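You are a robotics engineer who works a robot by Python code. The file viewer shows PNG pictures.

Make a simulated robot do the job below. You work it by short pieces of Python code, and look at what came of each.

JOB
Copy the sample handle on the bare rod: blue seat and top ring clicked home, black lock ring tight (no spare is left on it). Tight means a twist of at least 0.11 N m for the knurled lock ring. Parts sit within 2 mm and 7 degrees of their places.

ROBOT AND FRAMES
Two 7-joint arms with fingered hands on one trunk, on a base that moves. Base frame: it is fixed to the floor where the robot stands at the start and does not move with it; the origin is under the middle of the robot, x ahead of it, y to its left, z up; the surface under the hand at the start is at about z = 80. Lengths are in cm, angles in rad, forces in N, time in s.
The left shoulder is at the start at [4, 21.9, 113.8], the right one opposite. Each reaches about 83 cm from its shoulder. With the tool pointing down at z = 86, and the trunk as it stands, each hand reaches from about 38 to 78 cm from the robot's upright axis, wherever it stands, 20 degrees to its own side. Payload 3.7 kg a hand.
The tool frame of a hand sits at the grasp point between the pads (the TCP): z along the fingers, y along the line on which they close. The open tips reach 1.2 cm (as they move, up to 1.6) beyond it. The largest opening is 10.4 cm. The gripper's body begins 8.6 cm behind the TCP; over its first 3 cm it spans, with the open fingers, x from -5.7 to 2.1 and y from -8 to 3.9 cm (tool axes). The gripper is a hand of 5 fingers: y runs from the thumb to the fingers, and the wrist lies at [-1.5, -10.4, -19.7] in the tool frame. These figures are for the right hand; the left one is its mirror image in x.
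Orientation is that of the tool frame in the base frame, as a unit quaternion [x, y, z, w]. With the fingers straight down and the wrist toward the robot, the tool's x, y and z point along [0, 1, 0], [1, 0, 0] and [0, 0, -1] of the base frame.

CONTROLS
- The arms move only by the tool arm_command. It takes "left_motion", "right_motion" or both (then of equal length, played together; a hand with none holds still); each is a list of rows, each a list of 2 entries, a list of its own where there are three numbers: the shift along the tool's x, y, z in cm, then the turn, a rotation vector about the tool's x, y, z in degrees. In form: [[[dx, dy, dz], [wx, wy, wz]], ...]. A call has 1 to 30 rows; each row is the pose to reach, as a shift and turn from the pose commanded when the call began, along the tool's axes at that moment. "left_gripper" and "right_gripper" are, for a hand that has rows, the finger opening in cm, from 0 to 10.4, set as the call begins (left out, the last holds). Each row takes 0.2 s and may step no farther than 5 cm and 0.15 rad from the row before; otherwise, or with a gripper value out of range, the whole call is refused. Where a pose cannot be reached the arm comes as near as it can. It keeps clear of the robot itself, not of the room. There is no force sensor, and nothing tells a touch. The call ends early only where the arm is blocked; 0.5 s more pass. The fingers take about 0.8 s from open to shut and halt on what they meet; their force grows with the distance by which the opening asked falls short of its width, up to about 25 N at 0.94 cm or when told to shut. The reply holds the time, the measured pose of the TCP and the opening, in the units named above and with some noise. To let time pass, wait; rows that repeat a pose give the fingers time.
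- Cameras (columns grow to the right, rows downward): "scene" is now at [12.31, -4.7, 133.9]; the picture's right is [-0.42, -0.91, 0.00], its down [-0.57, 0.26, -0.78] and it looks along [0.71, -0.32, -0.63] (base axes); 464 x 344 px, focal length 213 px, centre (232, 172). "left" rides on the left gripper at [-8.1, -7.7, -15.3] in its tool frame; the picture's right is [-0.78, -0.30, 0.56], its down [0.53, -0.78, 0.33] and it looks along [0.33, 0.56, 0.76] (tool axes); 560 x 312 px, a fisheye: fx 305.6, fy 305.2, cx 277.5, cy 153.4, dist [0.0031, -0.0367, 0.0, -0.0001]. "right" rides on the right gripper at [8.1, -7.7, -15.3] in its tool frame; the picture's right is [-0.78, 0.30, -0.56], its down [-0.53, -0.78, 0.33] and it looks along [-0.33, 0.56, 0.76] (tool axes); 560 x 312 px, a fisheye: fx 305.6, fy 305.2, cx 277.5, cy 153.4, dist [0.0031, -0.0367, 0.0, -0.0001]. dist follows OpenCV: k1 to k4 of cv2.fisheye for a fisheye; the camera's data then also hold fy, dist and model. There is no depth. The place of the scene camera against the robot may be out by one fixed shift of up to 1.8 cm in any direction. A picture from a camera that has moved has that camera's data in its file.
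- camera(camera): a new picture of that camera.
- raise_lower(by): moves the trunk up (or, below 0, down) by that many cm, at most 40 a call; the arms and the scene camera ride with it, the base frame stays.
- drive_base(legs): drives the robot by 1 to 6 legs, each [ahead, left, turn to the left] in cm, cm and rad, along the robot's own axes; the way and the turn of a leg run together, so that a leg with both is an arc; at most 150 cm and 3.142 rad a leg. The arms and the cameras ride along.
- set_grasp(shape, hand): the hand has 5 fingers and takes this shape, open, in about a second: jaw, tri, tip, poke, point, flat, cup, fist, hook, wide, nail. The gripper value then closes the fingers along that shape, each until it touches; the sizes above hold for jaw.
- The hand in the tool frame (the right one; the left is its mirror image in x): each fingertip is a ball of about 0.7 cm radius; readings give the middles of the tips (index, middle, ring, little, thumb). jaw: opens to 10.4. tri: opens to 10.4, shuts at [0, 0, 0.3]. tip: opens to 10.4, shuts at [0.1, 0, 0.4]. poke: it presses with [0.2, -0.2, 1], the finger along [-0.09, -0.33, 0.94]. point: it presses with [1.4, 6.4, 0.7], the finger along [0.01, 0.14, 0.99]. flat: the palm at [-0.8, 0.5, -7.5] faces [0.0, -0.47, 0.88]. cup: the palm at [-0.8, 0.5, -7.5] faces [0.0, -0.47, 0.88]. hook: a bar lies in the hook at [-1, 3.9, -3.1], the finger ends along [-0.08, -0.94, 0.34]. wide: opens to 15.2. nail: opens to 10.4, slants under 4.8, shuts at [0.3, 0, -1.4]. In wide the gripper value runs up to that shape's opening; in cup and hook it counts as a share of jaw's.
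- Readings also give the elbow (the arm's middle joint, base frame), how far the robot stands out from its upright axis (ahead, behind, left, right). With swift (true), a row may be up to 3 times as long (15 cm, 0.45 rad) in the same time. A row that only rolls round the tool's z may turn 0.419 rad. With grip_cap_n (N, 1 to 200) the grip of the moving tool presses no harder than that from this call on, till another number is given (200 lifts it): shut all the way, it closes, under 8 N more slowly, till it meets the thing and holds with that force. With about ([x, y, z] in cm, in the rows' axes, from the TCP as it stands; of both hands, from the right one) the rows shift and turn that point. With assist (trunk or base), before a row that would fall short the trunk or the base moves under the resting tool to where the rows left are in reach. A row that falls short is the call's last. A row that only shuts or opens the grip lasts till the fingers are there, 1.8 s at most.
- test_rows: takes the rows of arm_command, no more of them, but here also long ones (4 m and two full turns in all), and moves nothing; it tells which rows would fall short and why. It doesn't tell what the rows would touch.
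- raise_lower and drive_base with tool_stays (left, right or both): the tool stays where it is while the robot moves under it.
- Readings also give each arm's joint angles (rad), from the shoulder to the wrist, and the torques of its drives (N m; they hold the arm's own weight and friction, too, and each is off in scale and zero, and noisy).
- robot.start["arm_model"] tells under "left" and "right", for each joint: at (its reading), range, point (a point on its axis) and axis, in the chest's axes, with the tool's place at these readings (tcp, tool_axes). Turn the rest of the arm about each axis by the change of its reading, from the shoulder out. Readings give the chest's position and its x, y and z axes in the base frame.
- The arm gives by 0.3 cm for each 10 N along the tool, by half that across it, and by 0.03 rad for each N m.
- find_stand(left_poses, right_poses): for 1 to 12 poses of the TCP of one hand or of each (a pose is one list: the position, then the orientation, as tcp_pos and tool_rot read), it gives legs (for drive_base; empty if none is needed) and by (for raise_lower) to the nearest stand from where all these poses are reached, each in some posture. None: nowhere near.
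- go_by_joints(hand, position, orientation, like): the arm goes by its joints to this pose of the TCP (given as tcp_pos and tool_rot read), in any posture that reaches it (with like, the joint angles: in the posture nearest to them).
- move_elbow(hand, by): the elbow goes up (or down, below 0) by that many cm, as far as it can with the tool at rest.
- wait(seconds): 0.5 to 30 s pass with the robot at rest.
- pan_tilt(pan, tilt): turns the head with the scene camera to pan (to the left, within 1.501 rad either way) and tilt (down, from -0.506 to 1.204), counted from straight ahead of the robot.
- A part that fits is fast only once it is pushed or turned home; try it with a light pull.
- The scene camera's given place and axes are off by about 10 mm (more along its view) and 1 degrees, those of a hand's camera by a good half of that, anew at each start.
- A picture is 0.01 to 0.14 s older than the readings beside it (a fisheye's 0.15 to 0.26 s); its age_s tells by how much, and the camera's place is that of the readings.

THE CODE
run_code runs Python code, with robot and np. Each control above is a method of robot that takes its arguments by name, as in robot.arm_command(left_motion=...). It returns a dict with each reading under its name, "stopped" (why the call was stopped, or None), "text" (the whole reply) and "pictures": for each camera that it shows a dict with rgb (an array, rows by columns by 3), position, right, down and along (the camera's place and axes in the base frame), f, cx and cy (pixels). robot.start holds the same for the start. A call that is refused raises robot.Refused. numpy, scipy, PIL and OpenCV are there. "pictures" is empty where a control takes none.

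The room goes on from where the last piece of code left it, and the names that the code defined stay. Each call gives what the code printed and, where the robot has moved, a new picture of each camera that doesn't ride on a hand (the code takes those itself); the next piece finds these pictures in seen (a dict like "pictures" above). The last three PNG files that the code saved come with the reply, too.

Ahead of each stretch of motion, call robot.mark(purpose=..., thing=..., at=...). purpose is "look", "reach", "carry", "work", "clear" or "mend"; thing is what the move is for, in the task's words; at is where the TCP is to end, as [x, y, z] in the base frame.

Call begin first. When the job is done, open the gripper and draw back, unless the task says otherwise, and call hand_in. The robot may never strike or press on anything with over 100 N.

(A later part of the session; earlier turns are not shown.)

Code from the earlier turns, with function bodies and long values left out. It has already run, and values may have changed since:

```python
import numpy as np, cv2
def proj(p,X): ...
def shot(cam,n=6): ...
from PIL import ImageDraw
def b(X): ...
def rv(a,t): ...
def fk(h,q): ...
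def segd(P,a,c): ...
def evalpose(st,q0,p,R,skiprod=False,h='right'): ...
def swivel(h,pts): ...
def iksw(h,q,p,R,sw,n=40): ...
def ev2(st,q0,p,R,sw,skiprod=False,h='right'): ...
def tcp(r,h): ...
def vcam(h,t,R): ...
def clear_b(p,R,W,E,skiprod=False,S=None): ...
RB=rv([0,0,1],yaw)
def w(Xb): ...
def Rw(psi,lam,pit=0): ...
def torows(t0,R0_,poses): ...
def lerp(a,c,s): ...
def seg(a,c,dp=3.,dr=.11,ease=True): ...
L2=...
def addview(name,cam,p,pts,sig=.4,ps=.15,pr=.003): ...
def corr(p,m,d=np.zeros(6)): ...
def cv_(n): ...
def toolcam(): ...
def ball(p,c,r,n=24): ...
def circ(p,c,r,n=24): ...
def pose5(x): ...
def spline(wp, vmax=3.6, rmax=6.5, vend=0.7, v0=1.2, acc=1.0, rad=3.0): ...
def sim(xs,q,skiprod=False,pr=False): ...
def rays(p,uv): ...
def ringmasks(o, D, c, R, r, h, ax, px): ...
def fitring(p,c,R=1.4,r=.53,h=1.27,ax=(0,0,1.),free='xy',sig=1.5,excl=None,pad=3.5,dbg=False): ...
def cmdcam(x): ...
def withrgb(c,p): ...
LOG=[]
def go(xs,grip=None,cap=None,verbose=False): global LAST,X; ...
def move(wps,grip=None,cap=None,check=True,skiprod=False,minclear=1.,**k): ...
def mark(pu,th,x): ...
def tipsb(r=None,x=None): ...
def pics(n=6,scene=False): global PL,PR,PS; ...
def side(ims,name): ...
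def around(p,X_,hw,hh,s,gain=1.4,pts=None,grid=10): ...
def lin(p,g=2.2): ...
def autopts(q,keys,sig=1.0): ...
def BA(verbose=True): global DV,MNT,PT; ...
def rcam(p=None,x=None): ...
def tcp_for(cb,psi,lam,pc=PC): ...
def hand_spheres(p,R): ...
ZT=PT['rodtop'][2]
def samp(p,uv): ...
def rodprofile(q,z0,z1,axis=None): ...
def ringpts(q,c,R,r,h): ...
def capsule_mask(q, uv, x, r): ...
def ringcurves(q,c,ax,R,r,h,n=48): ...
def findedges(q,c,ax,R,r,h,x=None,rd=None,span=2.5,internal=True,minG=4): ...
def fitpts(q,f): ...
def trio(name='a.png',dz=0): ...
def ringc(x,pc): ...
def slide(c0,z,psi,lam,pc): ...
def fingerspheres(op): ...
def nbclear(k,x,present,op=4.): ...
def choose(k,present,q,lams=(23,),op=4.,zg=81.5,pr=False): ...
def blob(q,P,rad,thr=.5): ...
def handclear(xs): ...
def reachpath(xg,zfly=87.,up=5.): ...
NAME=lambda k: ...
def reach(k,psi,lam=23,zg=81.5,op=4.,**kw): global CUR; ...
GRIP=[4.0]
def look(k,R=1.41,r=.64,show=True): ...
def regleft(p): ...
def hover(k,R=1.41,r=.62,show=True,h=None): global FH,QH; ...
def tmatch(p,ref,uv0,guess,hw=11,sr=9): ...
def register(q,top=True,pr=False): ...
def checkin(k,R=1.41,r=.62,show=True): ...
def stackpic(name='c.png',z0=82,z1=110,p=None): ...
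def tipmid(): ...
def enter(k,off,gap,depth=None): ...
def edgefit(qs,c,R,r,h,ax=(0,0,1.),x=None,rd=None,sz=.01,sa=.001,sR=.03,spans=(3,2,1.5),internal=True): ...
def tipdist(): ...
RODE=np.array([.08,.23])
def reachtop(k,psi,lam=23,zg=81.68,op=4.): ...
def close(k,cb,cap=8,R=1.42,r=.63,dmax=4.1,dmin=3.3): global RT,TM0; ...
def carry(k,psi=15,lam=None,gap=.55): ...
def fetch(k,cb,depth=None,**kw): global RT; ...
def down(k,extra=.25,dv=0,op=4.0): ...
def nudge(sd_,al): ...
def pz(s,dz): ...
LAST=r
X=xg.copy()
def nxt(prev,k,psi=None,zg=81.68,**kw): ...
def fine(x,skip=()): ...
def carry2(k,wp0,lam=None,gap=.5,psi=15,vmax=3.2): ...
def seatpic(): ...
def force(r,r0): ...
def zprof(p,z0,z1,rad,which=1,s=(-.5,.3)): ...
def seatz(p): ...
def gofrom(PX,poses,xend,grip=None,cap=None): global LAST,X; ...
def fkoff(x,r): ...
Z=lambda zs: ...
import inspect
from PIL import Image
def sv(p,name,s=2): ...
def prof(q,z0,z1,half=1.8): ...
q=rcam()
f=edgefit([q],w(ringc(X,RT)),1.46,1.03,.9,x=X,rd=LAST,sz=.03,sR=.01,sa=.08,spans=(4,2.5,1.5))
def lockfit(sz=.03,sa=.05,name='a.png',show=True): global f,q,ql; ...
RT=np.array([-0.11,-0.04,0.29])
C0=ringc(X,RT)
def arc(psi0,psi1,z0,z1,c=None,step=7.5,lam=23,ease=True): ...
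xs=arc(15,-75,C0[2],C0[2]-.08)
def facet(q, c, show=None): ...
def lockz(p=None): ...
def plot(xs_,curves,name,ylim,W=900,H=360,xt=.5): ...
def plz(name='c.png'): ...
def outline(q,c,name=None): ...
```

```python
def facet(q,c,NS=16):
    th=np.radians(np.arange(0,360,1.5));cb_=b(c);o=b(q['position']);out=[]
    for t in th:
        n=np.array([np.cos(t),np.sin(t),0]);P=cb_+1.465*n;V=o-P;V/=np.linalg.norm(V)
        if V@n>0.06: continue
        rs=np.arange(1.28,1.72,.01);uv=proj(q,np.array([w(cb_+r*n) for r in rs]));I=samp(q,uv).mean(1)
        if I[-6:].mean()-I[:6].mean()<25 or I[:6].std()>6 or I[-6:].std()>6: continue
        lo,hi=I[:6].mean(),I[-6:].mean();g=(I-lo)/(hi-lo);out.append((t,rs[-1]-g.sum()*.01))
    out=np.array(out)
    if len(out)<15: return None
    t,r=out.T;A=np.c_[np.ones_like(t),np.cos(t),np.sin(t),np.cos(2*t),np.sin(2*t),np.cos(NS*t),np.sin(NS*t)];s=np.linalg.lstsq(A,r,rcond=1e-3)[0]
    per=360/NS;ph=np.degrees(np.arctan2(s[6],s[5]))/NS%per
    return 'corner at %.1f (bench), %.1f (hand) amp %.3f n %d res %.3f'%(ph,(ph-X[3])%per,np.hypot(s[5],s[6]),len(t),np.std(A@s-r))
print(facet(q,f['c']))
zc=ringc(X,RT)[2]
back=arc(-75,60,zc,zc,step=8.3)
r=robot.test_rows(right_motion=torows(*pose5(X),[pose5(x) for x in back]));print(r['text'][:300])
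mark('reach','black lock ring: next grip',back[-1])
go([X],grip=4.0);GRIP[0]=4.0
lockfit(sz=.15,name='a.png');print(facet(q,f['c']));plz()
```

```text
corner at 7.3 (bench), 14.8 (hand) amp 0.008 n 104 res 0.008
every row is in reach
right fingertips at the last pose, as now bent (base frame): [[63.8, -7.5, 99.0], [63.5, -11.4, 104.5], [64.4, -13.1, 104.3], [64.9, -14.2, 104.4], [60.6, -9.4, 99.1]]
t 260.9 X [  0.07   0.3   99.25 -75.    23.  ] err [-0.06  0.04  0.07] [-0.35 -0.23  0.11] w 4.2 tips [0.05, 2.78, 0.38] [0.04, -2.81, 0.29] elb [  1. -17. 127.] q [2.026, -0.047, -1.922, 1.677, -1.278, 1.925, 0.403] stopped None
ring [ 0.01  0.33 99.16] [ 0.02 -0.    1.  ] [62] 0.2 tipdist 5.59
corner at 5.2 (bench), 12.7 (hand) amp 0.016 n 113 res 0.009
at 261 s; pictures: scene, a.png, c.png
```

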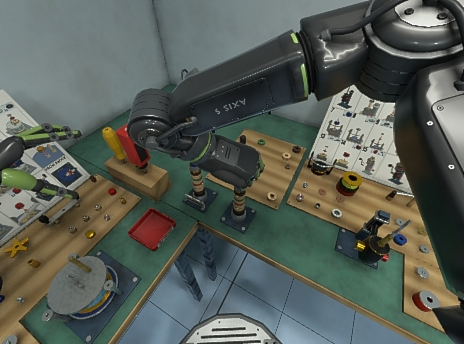

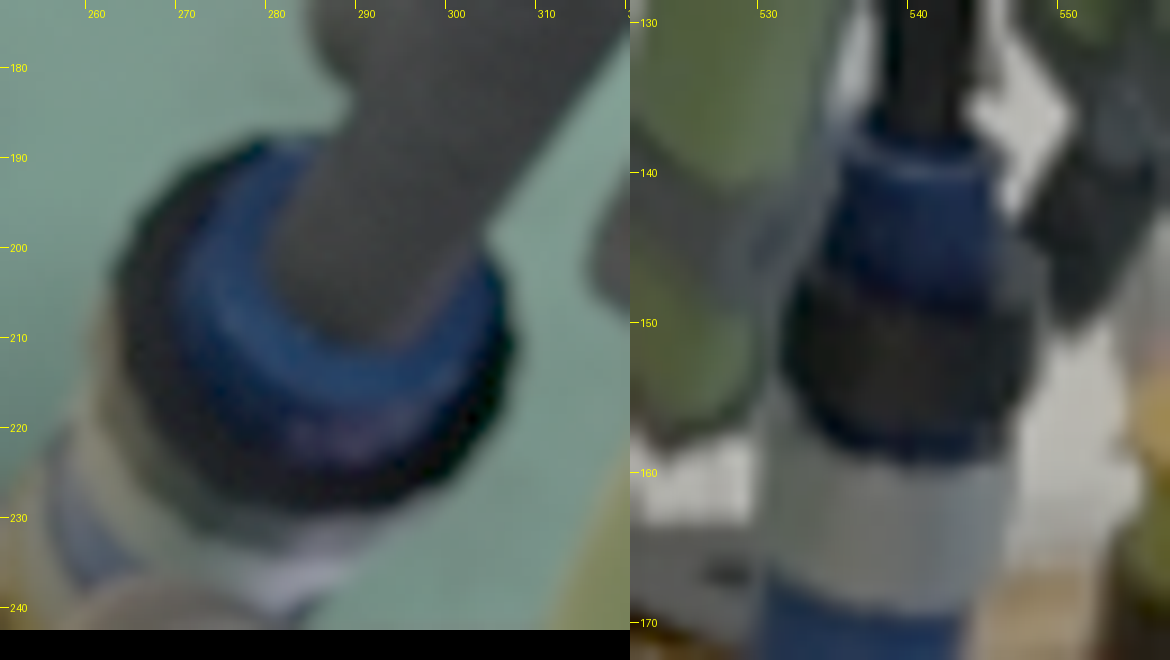

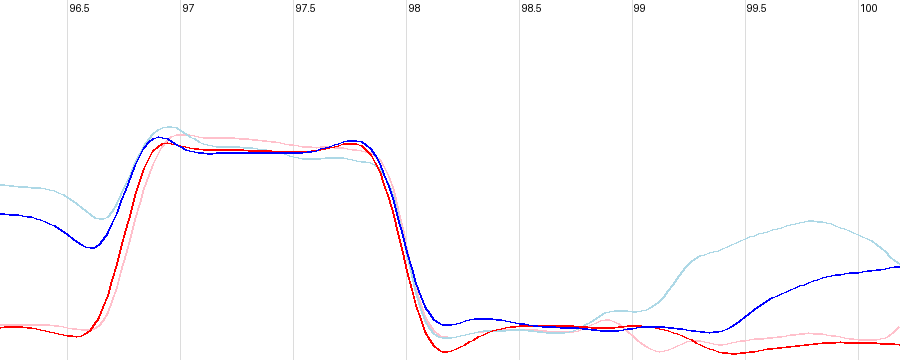

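```python
C0=np.array([0.04,0.33,zc]);back=arc(-75,62,zc,zc+.03,step=8.3);go(back)
lockfit(sz=.15,name='a.png');print(facet(q,f['c']),ringc(X,RT));plz()
```

```text
t 264.9 X [ 0.07  0.36 99.28 62.   23.  ] err [-0.06  0.03  0.14] [ 0.07 -0.26  0.26] w 4.2 tips [0.05, 2.78, 0.38] [0.04, -2.81, 0.29] elb [  7. -41. 124.] q [2.054, 0.782, -2.025, 2.133, -1.611, 0.595, -2.133] stopped None
ring [ 0.01  0.34 99.16] [-0.01 -0.01  1.  ] [63] 0.26 tipdist 5.59
corner at 5.7 (bench), 11.2 (hand) amp 0.021 n 94 res 0.014 [ 0.04  0.33 98.97]
at 265 s; pictures: scene, a.png, c.png
```

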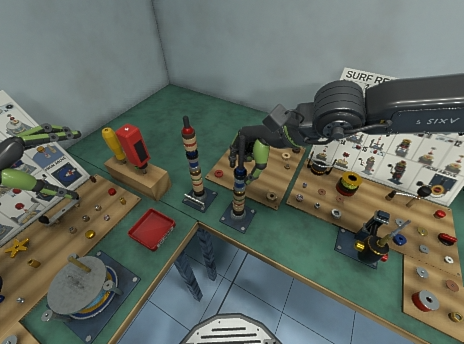

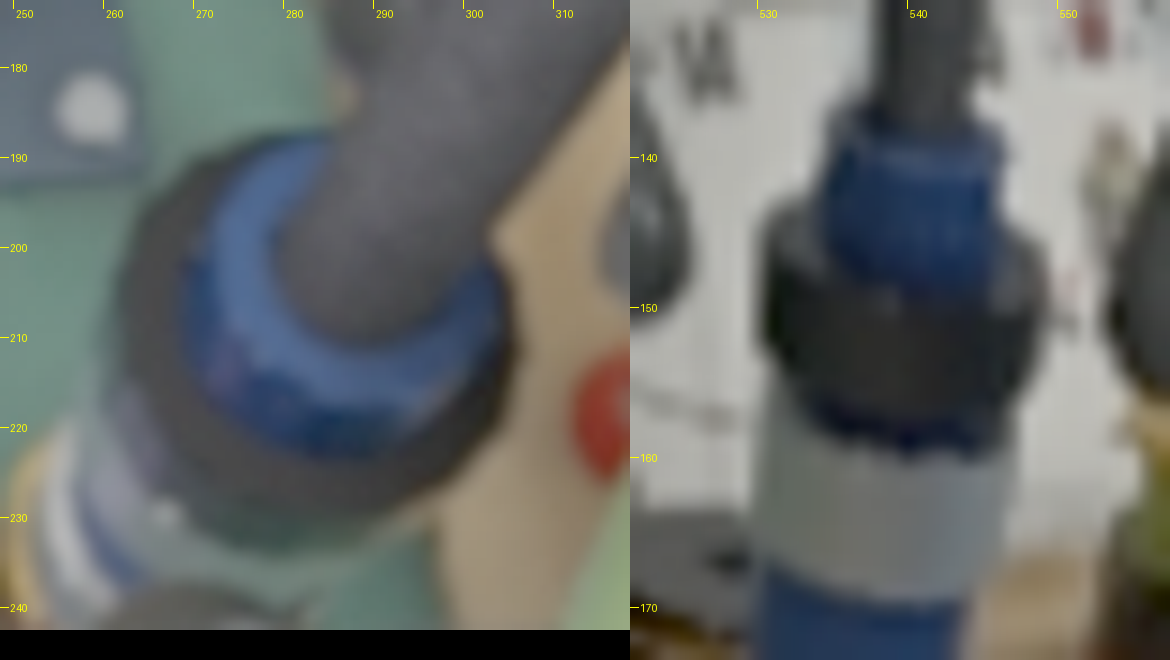

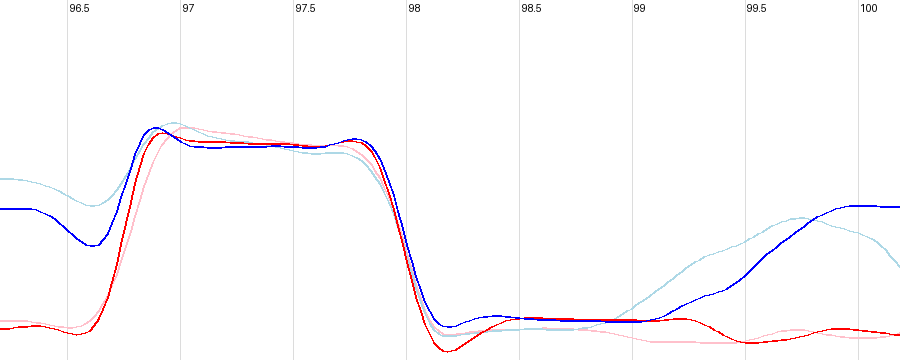

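```python
def stroke(psi1=-75,cap=12,dz0=-.08,dz=-.12,step=8.0):
    z0=ringc(X,RT)[2];x0=X.copy();xs=arc(X[3],psi1,z0+dz0,z0+dz0+dz,step=step);mark('work','black lock ring: screw it down',xs[-1])
    go([x0,x0+[0,0,dz0,0,0]]+xs,grip=0,cap=cap);GRIP[0]=0;print(LAST['right_joint torques'])
    lockfit(sz=.15,name='a.png');print(facet(q,f['c']),ringc(X,RT));plz()
C0=np.array([0.03,0.33,zc]);stroke()
```

```text
t 270.2 X [  0.03   0.29  99.08 -75.    23.  ] err [0.06 0.05 0.05] [-0.1  -0.25  0.16] w 2.61 tips [-0.03, 1.67, 0.28] [-0.02, -1.89, 0.19] elb [  1. -17. 126.] q [1.983, -0.031, -1.883, 1.679, -1.312, 1.965, 0.424] stopped None
[7.96, 2.61, 2.78, -1.0, 0.51, 0.51, -0.02]
ring [-0.04  0.25 98.92] [-0.01  0.02  1.  ] [41] 0.24 tipdist 3.56
corner at 8.7 (bench), 16.2 (hand) amp 0.010 n 102 res 0.011 [ 0.03  0.33 98.77]
at 270 s; pictures: scene, a.png, c.png
```

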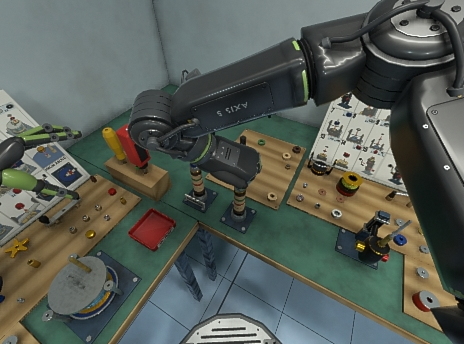

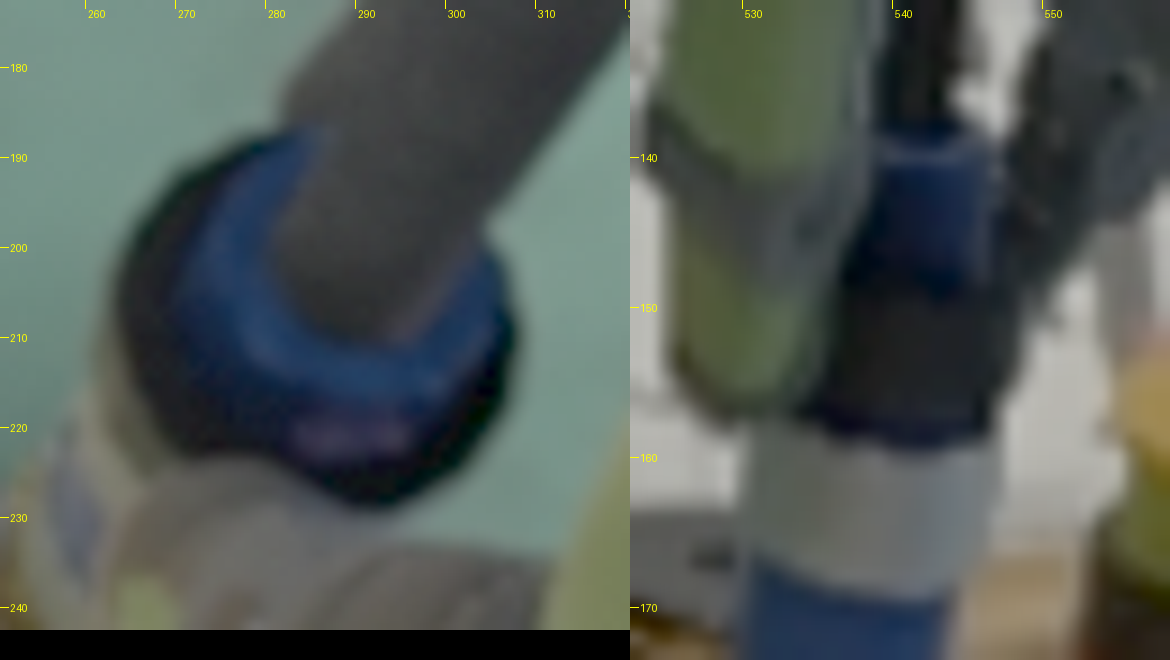

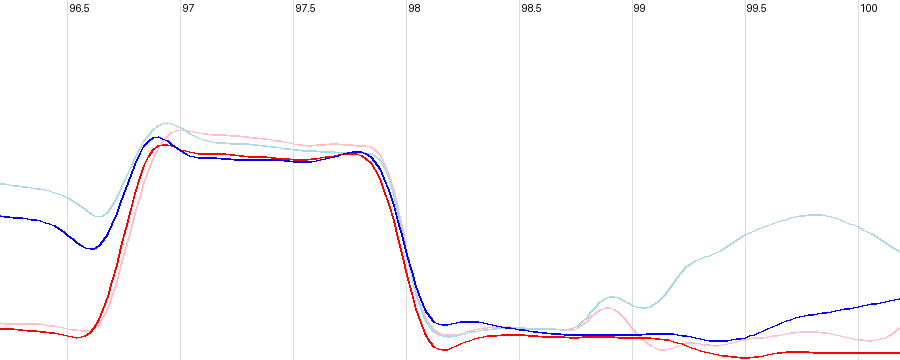

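```python
def ringz(p=None):
    # ring height from its silhouette: correlate a patch round the ring with a reference
    qq2=corr(PL if p is None else p,MNT['left'],DV['L2']);uv,sc=tmatch(qq2,L2,(447.9,76),proj(qq2,PT['samtop'])+[0,5],9,5);dd=uv-np.array([447.9,76]);qq2=dict(cv_('L2'),rgb=qq2['rgb']);qq2['cx']+=dd[0];qq2['cy']+=dd[1]
    ax_=w([*RODE,ZT]);dn=qq2['position']-ax_;dn[2]=0;dn/=np.linalg.norm(dn);s_=np.cross([0,0,1],dn);zs=np.arange(96.,101.,.02);ss=np.arange(-2,2.01,.02)
    G=np.array([[[*(ax_[:2]+s_[:2]*s),z] for s in ss] for z in zs[::-1]]);return samp(qq2,proj(qq2,G.reshape(-1,3))).reshape(len(zs),len(ss),3)
RZ=[]
def swingback(psi=66,dz=0):
    global PL
    z0=ringc(X,RT)[2];back=arc(X[3],psi,z0,z0+dz,step=8.3);mark('reach','black lock ring: next grip',back[-1])
    go([X,X]+back,grip=4.0);GRIP[0]=4.0
    lockfit(sz=.15,name='a.png');print(facet(q,f['c']),ringc(X,RT));PL=shot('left',10);RZ.append(ringz())
    side([Image.fromarray((255*(np.clip(I,0,255)/255)**(1/2.)).astype(np.uint8)) for I in RZ[-5:]],'b.png');plz()
swingback(66,dz=.08)
```

```text
t 275.3 X [ 0.06  0.36 99.16 66.   23.  ] err [0.03 0.02 0.01] [-0.11 -0.34  0.48] w 4.0 tips [0.01, 2.7, 0.36] [0.01, -2.81, 0.3] elb [  7. -41. 125.] q [2.075, 0.766, -2.072, 2.098, -1.48, 0.548, -2.311] stopped None
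ring [ 0.06  0.25 99.11] [-0.01 -0.02  1.  ] [61] 0.22 tipdist 5.51
corner at 9.2 (bench), 10.7 (hand) amp 0.011 n 105 res 0.018 [ 0.03  0.33 98.85]
at 275 s; pictures: scene, a.png, b.png, c.png
```

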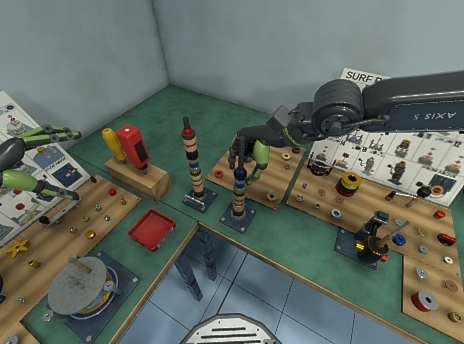

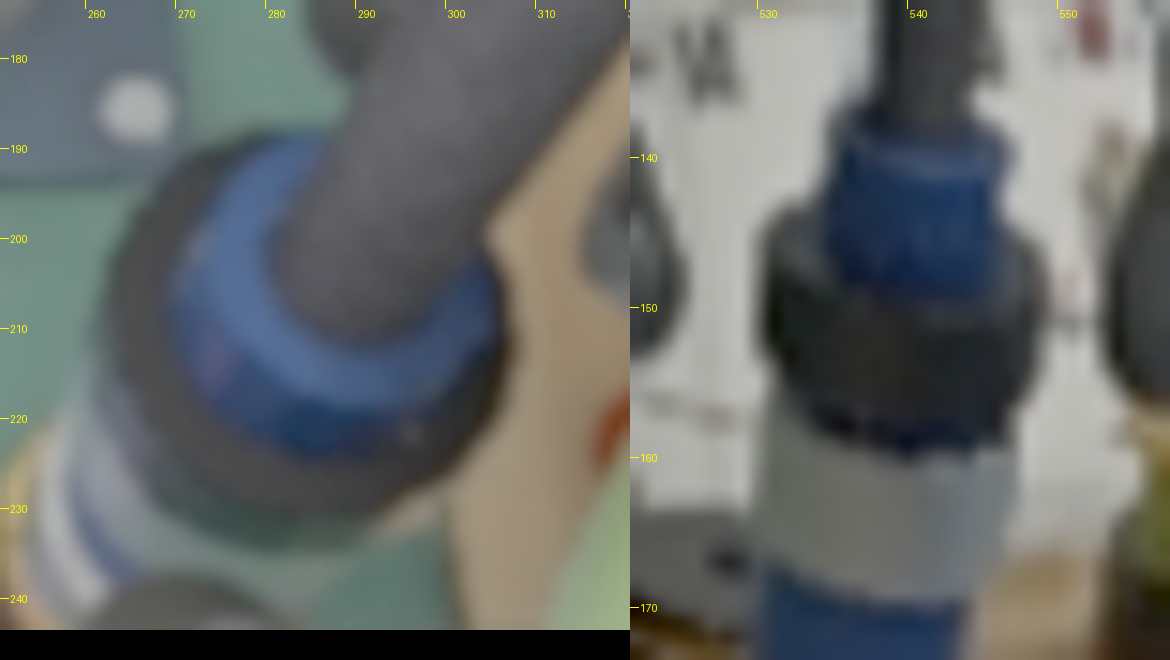

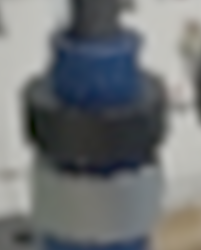

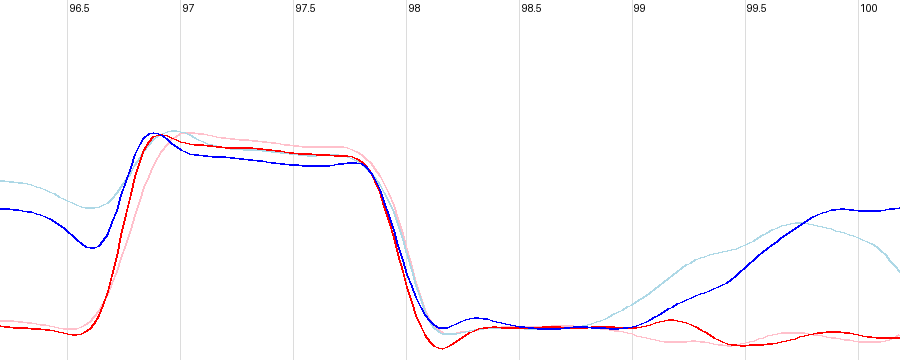

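```python
C0=np.array([0.04,0.31,zc])
z0=ringc(X,RT)[2];print(robot.test_rows(right_motion=torows(*pose5(X),[pose5(x) for x in arc(66,-80,z0,z0-.1,step=8)]))['text'][:200])
stroke(-80,cap=12,dz0=-.06,dz=-.08)
```

```text
every row is in reach
right fingertips at the last pose, as now bent (base frame): [[61.4, -11.2, 98.8], [59.9, -7.3, 103.1], [58.4, -6.3, 103.2], [57.2, -5.8, 103.4], [63.4, -6.0, 98.9]]
t 281.1 X [  0.04   0.27  99.02 -80.    23.  ] err [ 0.07 -0.09  0.14] [-0.15 -0.3   0.17] w 2.27 tips [0.0, 1.71, 0.39] [-0.03, -1.96, 0.31] elb [  1. -17. 125.] q [1.957, -0.04, -1.869, 1.627, -1.286, 2.0, 0.476] stopped None
[9.55, 2.42, 3.42, -1.72, -0.18, 0.27, 0.05]
ring [ 0.    0.26 98.87] [-0.    0.04  1.  ] [40] 0.24 tipdist 3.67
corner at 4.6 (bench), 17.1 (hand) amp 0.008 n 102 res 0.011 [ 0.04  0.31 98.71]
at 281 s; pictures: scene, a.png, c.png
```

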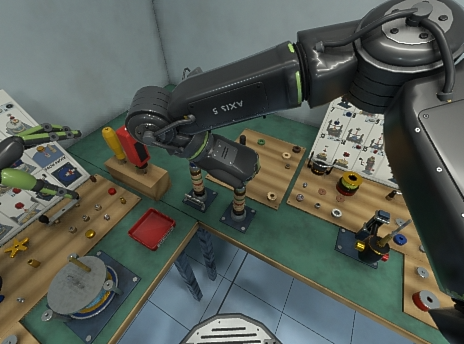

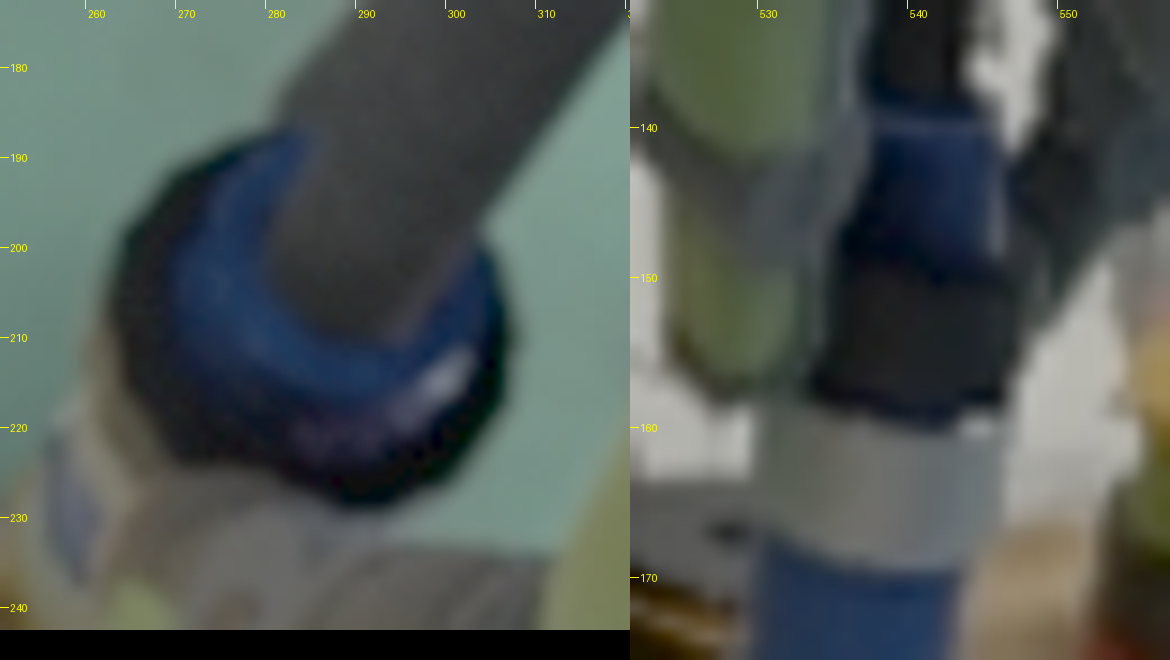

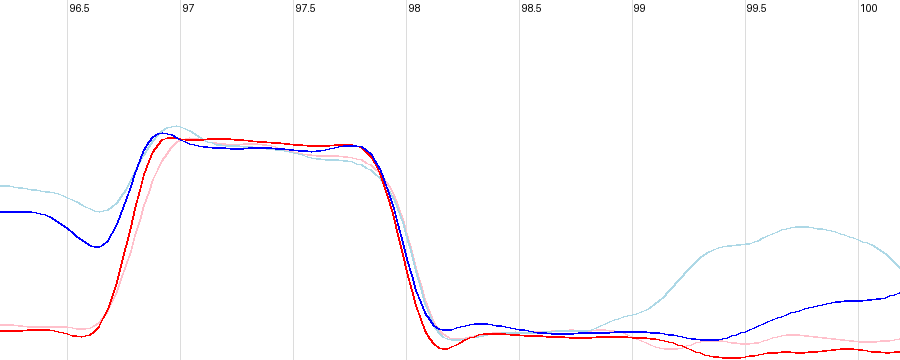

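```python
swingback(68,dz=.08)
stroke(-78,cap=12,dz0=-.06,dz=-.08)
```

```text
t 286.5 X [ 0.07  0.34 99.1  68.   23.  ] err [0.11 0.04 0.07] [-0.   -0.39  0.29] w 3.97 tips [0.09, 2.68, 0.36] [0.0, -2.9, 0.27] elb [  7. -41. 125.] q [2.091, 0.756, -2.091, 2.082, -1.407, 0.531, -2.398] stopped None
ring [ 0.07  0.25 98.99] [ 0.01 -0.03  1.  ] [65] 0.22 tipdist 5.58
corner at 7.3 (bench), 6.8 (hand) amp 0.024 n 96 res 0.019 [ 0.04  0.31 98.79]
t 292.2 X [  0.04   0.27  98.96 -78.    23.  ] err [ 0.01 -0.06  0.1 ] [-0.27 -0.43  0.14] w 2.18 tips [0.0, 1.76, 0.31] [0.04, -2.0, 0.32] elb [  1. -17. 125.] q [1.974, -0.044, -1.883, 1.646, -1.29, 1.981, 0.454] stopped None
[8.68, 1.83, 3.56, -1.84, -0.3, -0.06, -0.05]
ring [-0.01  0.3  98.79] [0.   0.03 1.  ] [44] 0.26 tipdist 3.76
corner at 4.9 (bench), 15.4 (hand) amp 0.011 n 101 res 0.008 [ 0.04  0.31 98.65]
at 292 s; pictures: scene, b.png, a.png, c.png
```

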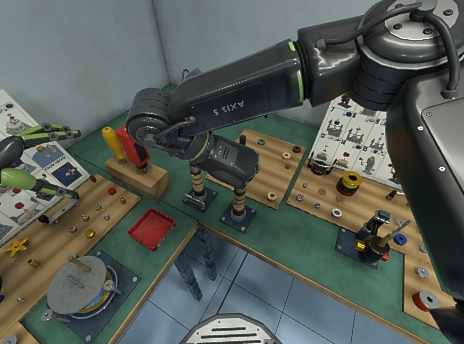

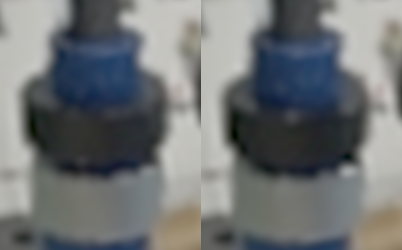

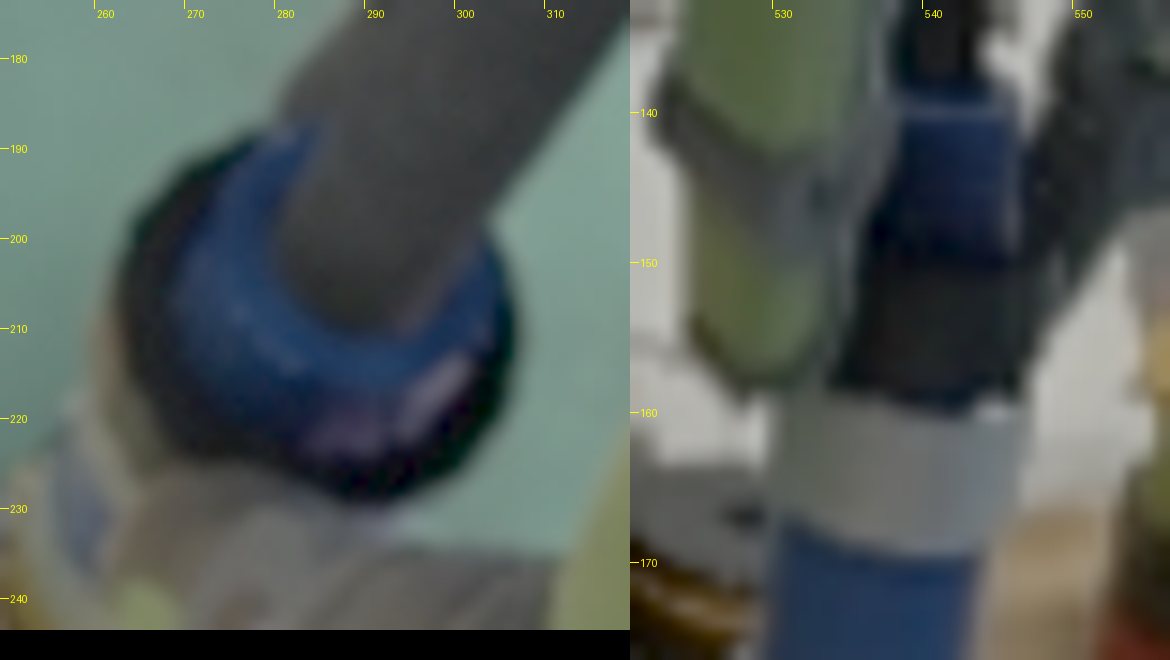

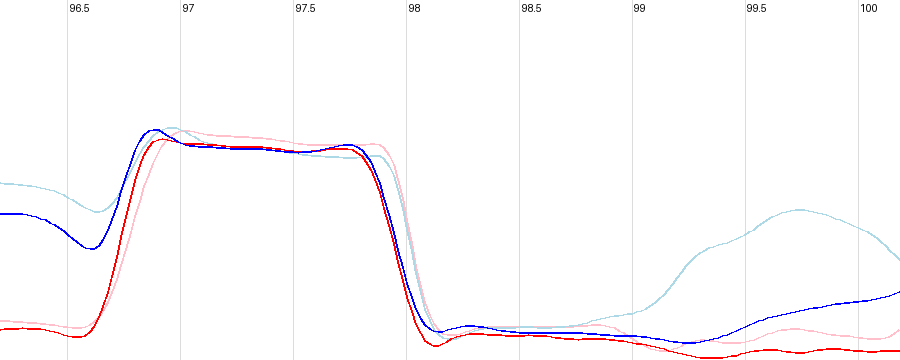

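```python
swingback(68,dz=.08)
from scipy.ndimage import shift as ndshift
def relz(A,B,rows,cols):
    a_=A.mean(2);best=[]
    for dy in np.arange(-6,22,.5):
        e=min(np.std((ndshift(B.mean(2),(-dy,dx),order=1,mode='nearest')-a_)[rows[0]:rows[1],cols[0]:cols[1]]) for dx in(-3,-2,-1,0,1,2,3));best.append((e,dy))
    return min(best)[1]*.02
def ringdrop(i): return relz(RZ[0],RZ[i],(62,100),(10,48))-relz(RZ[0],RZ[i],(20,60),(40,160)),relz(RZ[0],RZ[i],(62,100),(146,172))-relz(RZ[0],RZ[i],(20,60),(40,160)),relz(RZ[0],RZ[i],(85,125),(70,130))-relz(RZ[0],RZ[i],(20,60),(40,160))
print([np.round(ringdrop(i),2) for i in range(1,len(RZ))])
```

```text
t 297.5 X [ 0.07  0.34 99.04 68.   23.  ] err [0.1  0.07 0.06] [-0.15  0.07  0.3 ] w 3.93 tips [-0.02, 2.77, 0.37] [-0.03, -2.8, 0.27] elb [  8. -41. 124.] q [2.054, 0.768, -2.051, 2.077, -1.415, 0.559, -2.402] stopped None
ring [ 0.03  0.26 99.01] [ 0.   -0.02  1.  ] [60] 0.27 tipdist 5.57
corner at 5.2 (bench), 4.7 (hand) amp 0.022 n 95 res 0.013 [ 0.04  0.31 98.73]
[array([ 0.04,  0.  , -0.03]), array([ 0.12, -0.03,  0.2 ])]
at 298 s; pictures: scene, a.png, b.png, c.png
```

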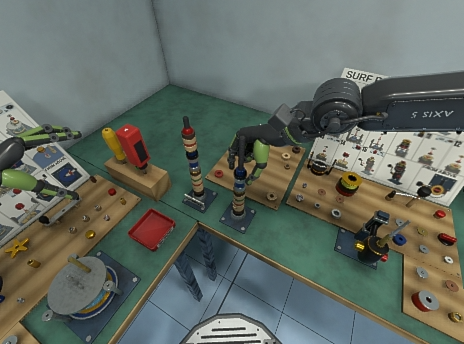

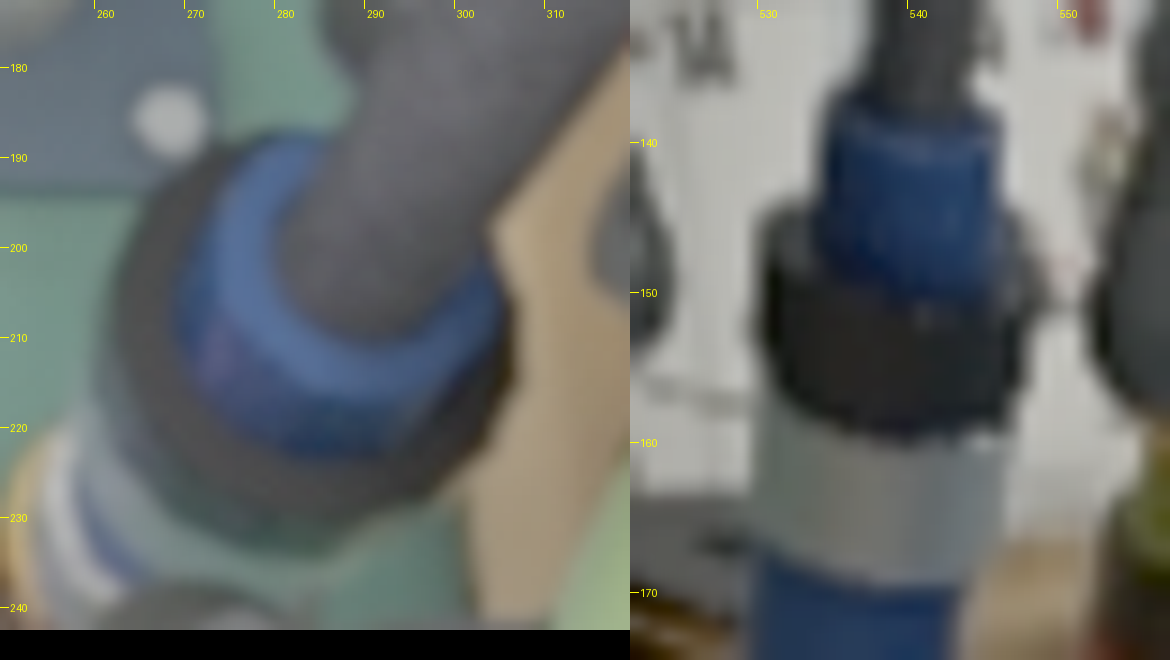

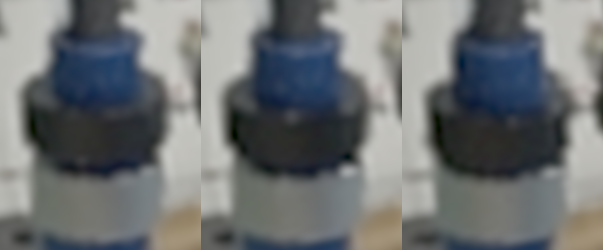

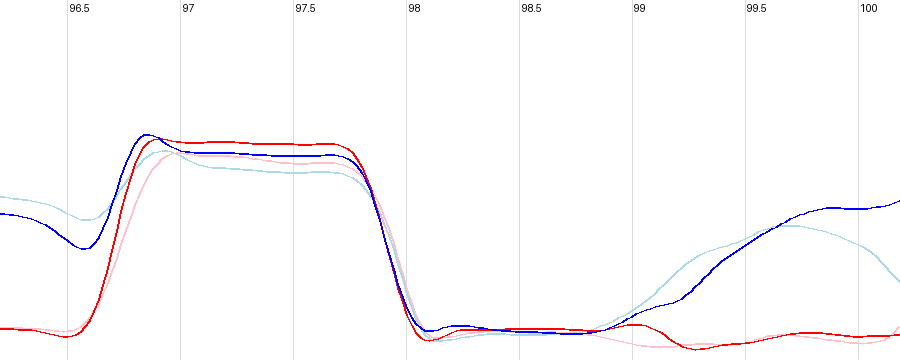

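```python
stroke(-69,cap=12,dz0=-.06,dz=-.08)
swingback(68,dz=.08)
```

```text
t 302.6 X [  0.04   0.27  98.9  -69.    23.  ] err [ 0.14 -0.01  0.15] [ 0.14 -0.51  0.06] w 2.27 tips [0.07, 1.77, 0.44] [0.02, -1.96, 0.3] elb [  1. -17. 127.] q [2.042, -0.028, -1.925, 1.747, -1.332, 1.887, 0.354] stopped None
[8.2, 3.09, 3.12, -1.46, 0.9, 0.69, -0.08]
ring [-0.16  0.22 98.75] [-0.02  0.01  1.  ] [42] 0.19 tipdist 3.73
corner at 1.6 (bench), 3.1 (hand) amp 0.016 n 97 res 0.013 [ 0.04  0.31 98.59]
t 307.6 X [ 0.07  0.34 98.98 68.   23.  ] err [0.1  0.06 0.08] [ 0.05 -0.25  0.03] w 3.93 tips [0.05, 2.71, 0.41] [0.0, -2.83, 0.31] elb [  7. -41. 125.] q [2.11, 0.747, -2.115, 2.08, -1.388, 0.515, -2.403] stopped None
ring [ 0.11  0.25 98.92] [-0.01 -0.02  1.  ] [62] 0.21 tipdist 5.54
corner at 3.2 (bench), 2.7 (hand) amp 0.023 n 90 res 0.018 [ 0.04  0.31 98.67]
at 308 s; pictures: scene, a.png, b.png, c.png
```

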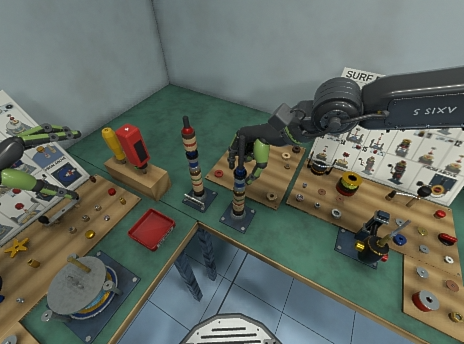

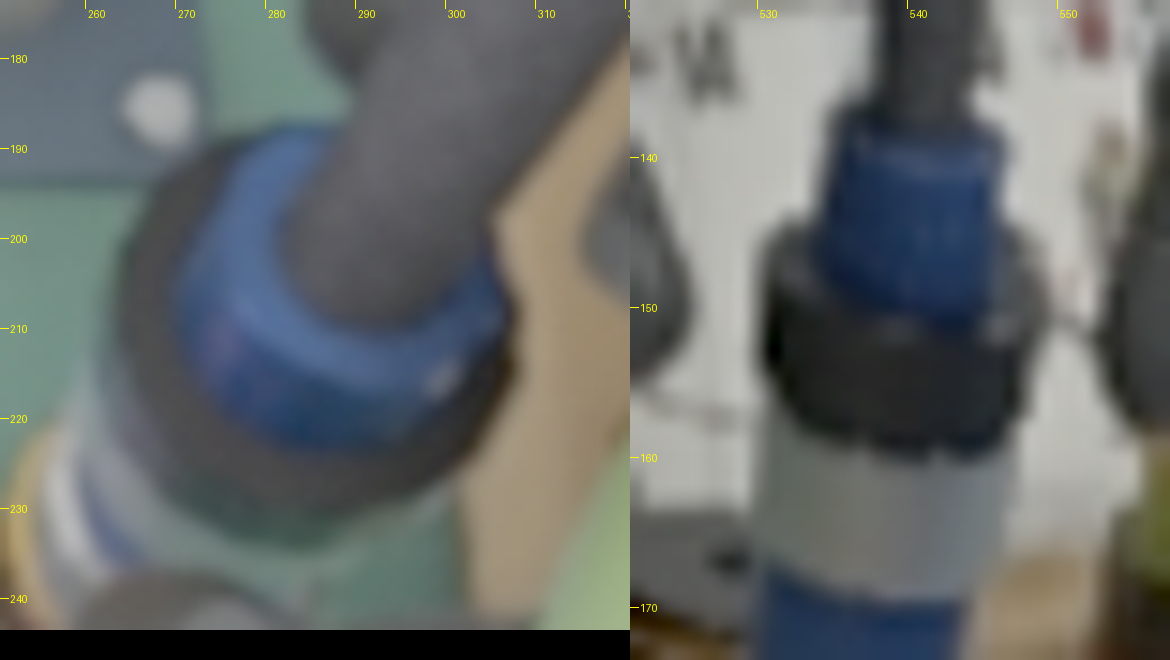

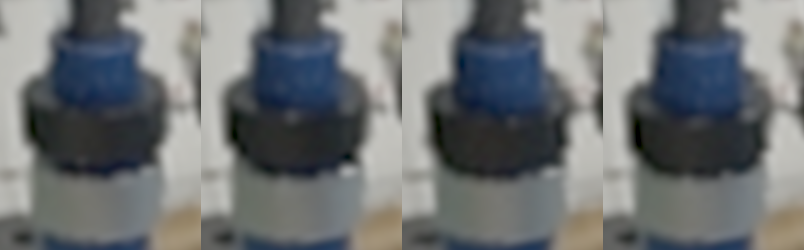

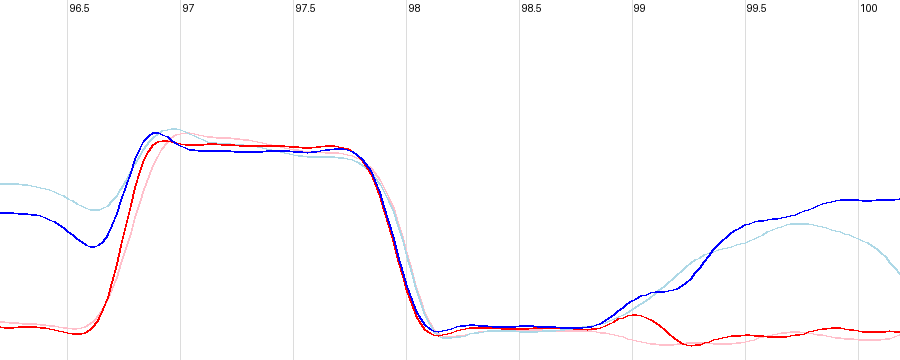

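```python
for x,r in LOG[-16:]:
    qj=np.array(r['right_joint angles']);pp,RR,pts,ax=fk('right',qj);lev=np.cross(ax[6],pp-pts[6])
    print(r['clock'],x[3],r['right_joint torques'],'a7z %.2f'%ax[6][2],'lever',np.round(RB.T@lev,1),'tipd %.2f'%np.linalg.norm(np.array(r['right_fingertips'][0])-r['right_fingertips'][4]))
tq=[]
for i in range(12):
    r=robot.camera(camera='scene');tq.append(r.get('right_joint torques'))
print(tq[:3], r.keys())
```

```text
252.9 15.000000000000002 [7.01, -0.09, 3.26, -2.35, -0.79, 0.11, 0.06] a7z -0.73 lever [0.4 3.1 2.2] tipd 4.05
253.9 15.000000000000002 [7.39, -0.12, 3.07, -2.52, -0.92, 0.08, 0.05] a7z -0.73 lever [0.4 3.1 2.2] tipd 4.05
254.8 15.000000000000002 [7.04, -0.16, 3.07, -2.31, -1.04, 0.21, 0.1] a7z -0.73 lever [0.4 3.1 2.2] tipd 4.05
255.7 15.000000000000002 [7.56, -0.1, 3.16, -2.1, -0.99, 0.09, 0.06] a7z -0.73 lever [0.4 3.1 2.2] tipd 4.05
256.6 15.000000000000002 [6.73, 0.25, 2.6, -1.9, -0.53, -0.17, -0.04] a7z -0.73 lever [0.4 3.1 2.2] tipd 3.91
259.6 -75.0 [7.78, 2.9, 2.51, -2.1, -0.03, 0.37, 0.03] a7z -0.73 lever [ 3.1 -0.4  2.2] tipd 3.82
260.9 -75.0 [9.25, 2.89, 3.11, -1.81, -0.14, 0.6, 0.03] a7z -0.73 lever [ 3.1 -0.4  2.2] tipd 5.59
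264.9 62.0 [7.94, -0.32, 4.21, -1.48, -0.38, -0.88, 0.08] a7z -0.73 lever [-2.   2.4  2.2] tipd 5.59
270.2 -75.0 [7.96, 2.61, 2.78, -1.0, 0.51, 0.51, -0.02] a7z -0.73 lever [ 3.1 -0.4  2.2] tipd 3.56
275.3 66.0 [8.03, -0.4, 4.22, -1.41, -0.23, -0.98, 0.06] a7z -0.74 lever [-2.2  2.3  2.2] tipd 5.51
281.1 -80.0 [9.55, 2.42, 3.42, -1.72, -0.18, 0.27, 0.05] a7z -0.73 lever [ 3.1 -0.7  2.2] tipd 3.67
286.5 68.0 [8.24, -0.29, 4.51, -1.59, -0.19, -0.93, 0.02] a7z -0.74 lever [-2.3  2.2  2.2] tipd 5.58
292.2 -78.0 [8.68, 1.83, 3.56, -1.84, -0.3, -0.06, -0.05] a7z -0.73 lever [ 3.1 -0.5  2.2] tipd 3.76
297.5 68.0 [7.95, -0.19, 4.43, -1.65, -0.1, -0.86, 0.05] a7z -0.74 lever [-2.3  2.2  2.2] tipd 5.57
302.6 -69.0 [8.2, 3.09, 3.12, -1.46, 0.9, 0.69, -0.08] a7z -0.73 lever [ 3.1 -0.1  2.2] tipd 3.73
307.6 68.0 [7.85, -0.48, 4.16, -1.79, -0.11, -0.88, 0.0] a7z -0.74 lever [-2.3  2.2  2.2] tipd 5.54
[None, None, None] dict_keys(['stopped', 'text', 'taken', 'pictures'])
at 308 s; pictures: none, as the robot has not moved
```

```python
def gfeat(qj):
    pp,RR,pts,ax=fk('right',qj);g=np.array([0,0,-1.]);out=[]
    for j in range(7):
        vs=[(pts[l]-pts[j])/30 for l in(3,5) if l>j]+[ax[l] for l in range(j+1,7)]+[RR[:,i] for i in range(3)]
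        out.append(np.r_[1,[ax[j]@np.cross(v,g) for v in vs]])
    return out
data=[(np.array(r['right_joint angles']),np.array(r['right_joint torques']),x,r) for x,r in LOG if r['clock']>60]
free=[d for d in data if d[3]['right_gripper_width']>3.3 or d[2][2]>109.5 or (np.hypot(*d[2][:2])>5 and d[2][2]>83)]
print(len(data),len(free));Ff=[gfeat(d[0]) for d in free];GM=[];SG=[]
for j in range(7):
    A=np.array([f_[j] for f_ in Ff]);y=np.array([d[1][j] for d in free]);s=np.linalg.solve(A.T@A+1e-3*np.eye(A.shape[1]),A.T@y);GM.append(s);SG.append(np.std(A@s-y))
SG=np.array(SG);print(np.round(SG,3))
def wrench(r,tau=None):
    qj=np.array(r['right_joint angles']);pp,RR,pts,ax=fk('right',qj);dt=(np.array(r['right_joint torques']) if tau is None else tau)-np.array([f_@s for f_,s in zip(gfeat(qj),GM)])
    c=pp+RR@(RT+[0,0,.3]);A=np.c_[np.cross(ax,c-pts)/100@RB,ax@RB];pr=np.array([10,10,10,.05,.05,1.])
    Aw=A/SG[:,None];Cv=np.linalg.inv(Aw.T@Aw+np.diag(1/pr**2));W_=Cv@Aw.T@(dt/SG)
    return 'F %s  twist(cw) %.3f +- %.3f'%(np.round(W_[:3],1),-W_[5],np.sqrt(Cv[5,5]))
for x,r in LOG[-16:]: print(r['clock'],round(x[3]),r['right_gripper_width'],wrench(r))
```

```text
100 44
[0.41 0.33 0.28 0.2  0.1  0.08 0.03]
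252.9 15 2.44 F [-0.2 -0.1 -0.6]  twist(cw) 0.084 +- 0.056
253.9 15 2.45 F [ 0.5  0.8 -1. ]  twist(cw) 0.034 +- 0.056
254.8 15 2.42 F [ 0.6  1.1 -1.3]  twist(cw) 0.093 +- 0.056
255.7 15 2.42 F [ 0.1  0.7 -0.7]  twist(cw) 0.037 +- 0.056
256.6 15 2.35 F [-0.   1.1 -3.3]  twist(cw) -0.034 +- 0.056
259.6 -75 2.51 F [ 1.1 -0.2 -3. ]  twist(cw) 0.101 +- 0.058
260.9 -75 4.2 F [ 0.2 -0.2 -0.1]  twist(cw) 0.011 +- 0.058
264.9 62 4.2 F [-0.   0.4 -0.1]  twist(cw) 0.072 +- 0.058
270.2 -75 2.61 F [-1.2 -2.2 -2.4]  twist(cw) 0.078 +- 0.058
275.3 66 4.0 F [-0.2  0.7 -0.4]  twist(cw) 0.036 +- 0.059
281.1 -80 2.27 F [-0.   1.3 -0.6]  twist(cw) 0.070 +- 0.058
286.5 68 3.97 F [ 0.1 -0.1  0.4]  twist(cw) -0.008 +- 0.060
292.2 -78 2.18 F [-0.2  2.4 -1.8]  twist(cw) -0.015 +- 0.058
297.5 68 3.93 F [ 0.2 -0.1  0.1]  twist(cw) 0.055 +- 0.060
302.6 -69 2.27 F [-2.6 -2.9 -0.6]  twist(cw) 0.107 +- 0.058
307.6 68 3.93 F [ 0.3  0.6 -0.7]  twist(cw) -0.009 +- 0.060
at 308 s; pictures: none, as the robot has not moved
```

```python
stroke(68-56.25,cap=18,dz0=-.05,dz=-.03);print(wrench(LAST))
```

```text
t 311.0 X [ 0.08  0.31 98.9  11.75 23.  ] err [0.09 0.18 0.26] [ 0.35 -0.39  0.12] w 2.15 tips [0.28, 1.73, 0.37] [0.06, -1.91, 0.28] elb [  6. -33. 128.] q [2.136, 0.506, -2.009, 2.347, -2.107, 1.236, -0.675] stopped None
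[7.51, 0.63, 2.73, -2.13, -0.54, 0.92, -0.01]
ring [ 0.13  0.12 98.79] [-0.01 -0.01  1.  ] [42] 0.28 tipdist 3.65
corner at 14.3 (bench), 2.6 (hand) amp 0.014 n 95 res 0.019 [ 0.04  0.31 98.59]
F [ 1.8 -2.8 -0. ]  twist(cw) 0.126 +- 0.057
at 311 s; pictures: scene, a.png, c.png
```

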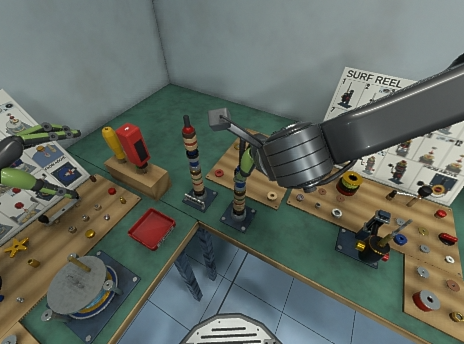

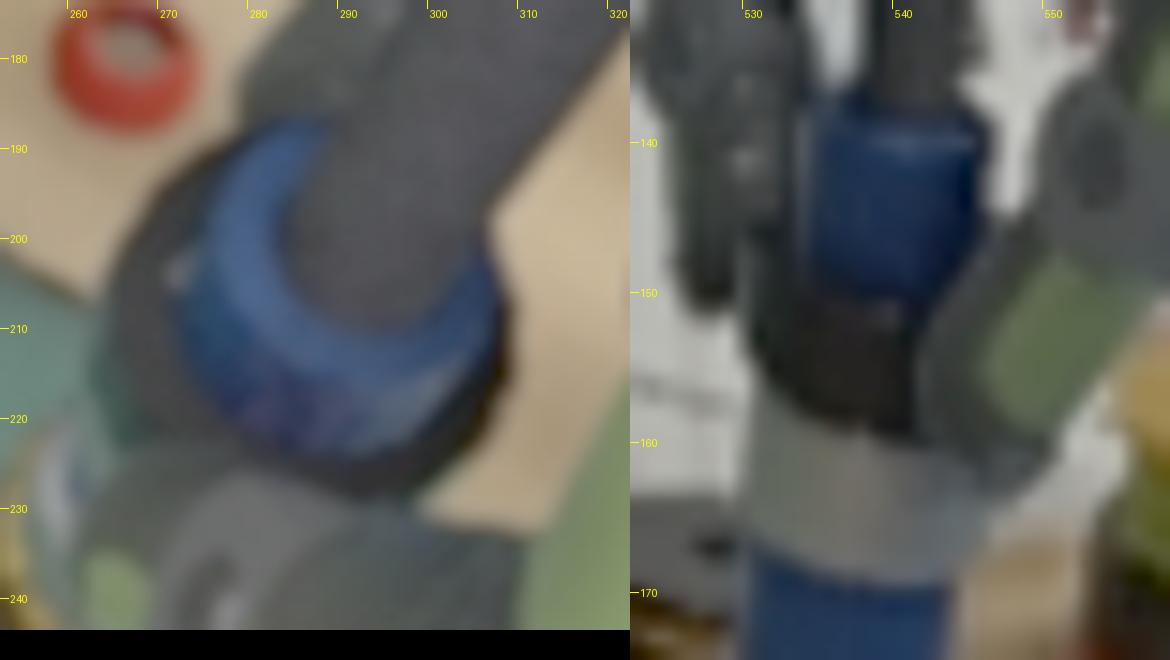

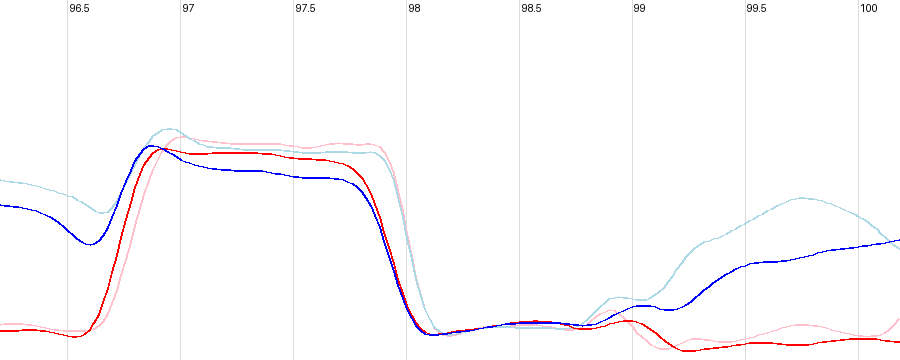

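```python
def turnon(dpsi,dz=-.02,cap=None,step=6.):
    z0=ringc(X,RT)[2];xs=arc(X[3],X[3]-dpsi,z0,z0+dz,step=step);mark('work','black lock ring: tighten',xs[-1])
    go(xs,grip=None if cap is None else 0,cap=cap);print(LAST['right_joint torques'],wrench(LAST))
    lockfit(sz=.15,name='a.png');print(facet(q,f['c']),ringc(X,RT));plz()
turnon(33.75)
```

```text
t 312.8 X [  0.07   0.28  98.88 -22.    23.  ] err [0.11 0.01 0.28] [ 0.28 -0.36  0.25] w 2.14 tips [0.28, 1.73, 0.37] [0.25, -1.99, 0.26] elb [  4. -25. 129.] q [2.119, 0.216, -1.939, 2.196, -1.801, 1.607, -0.148] stopped None
[7.79, 2.5, 2.57, -1.34, 0.38, 0.82, -0.11] F [-1.  -4.2  0.2]  twist(cw) 0.062 +- 0.059
ring [ 0.02  0.12 98.75] [-0.03 -0.    1.  ] [38] 0.33 tipdist 3.72
corner at 3.4 (bench), 2.9 (hand) amp 0.013 n 95 res 0.018 [ 0.04  0.31 98.57]
at 313 s; pictures: scene, a.png, c.png
```

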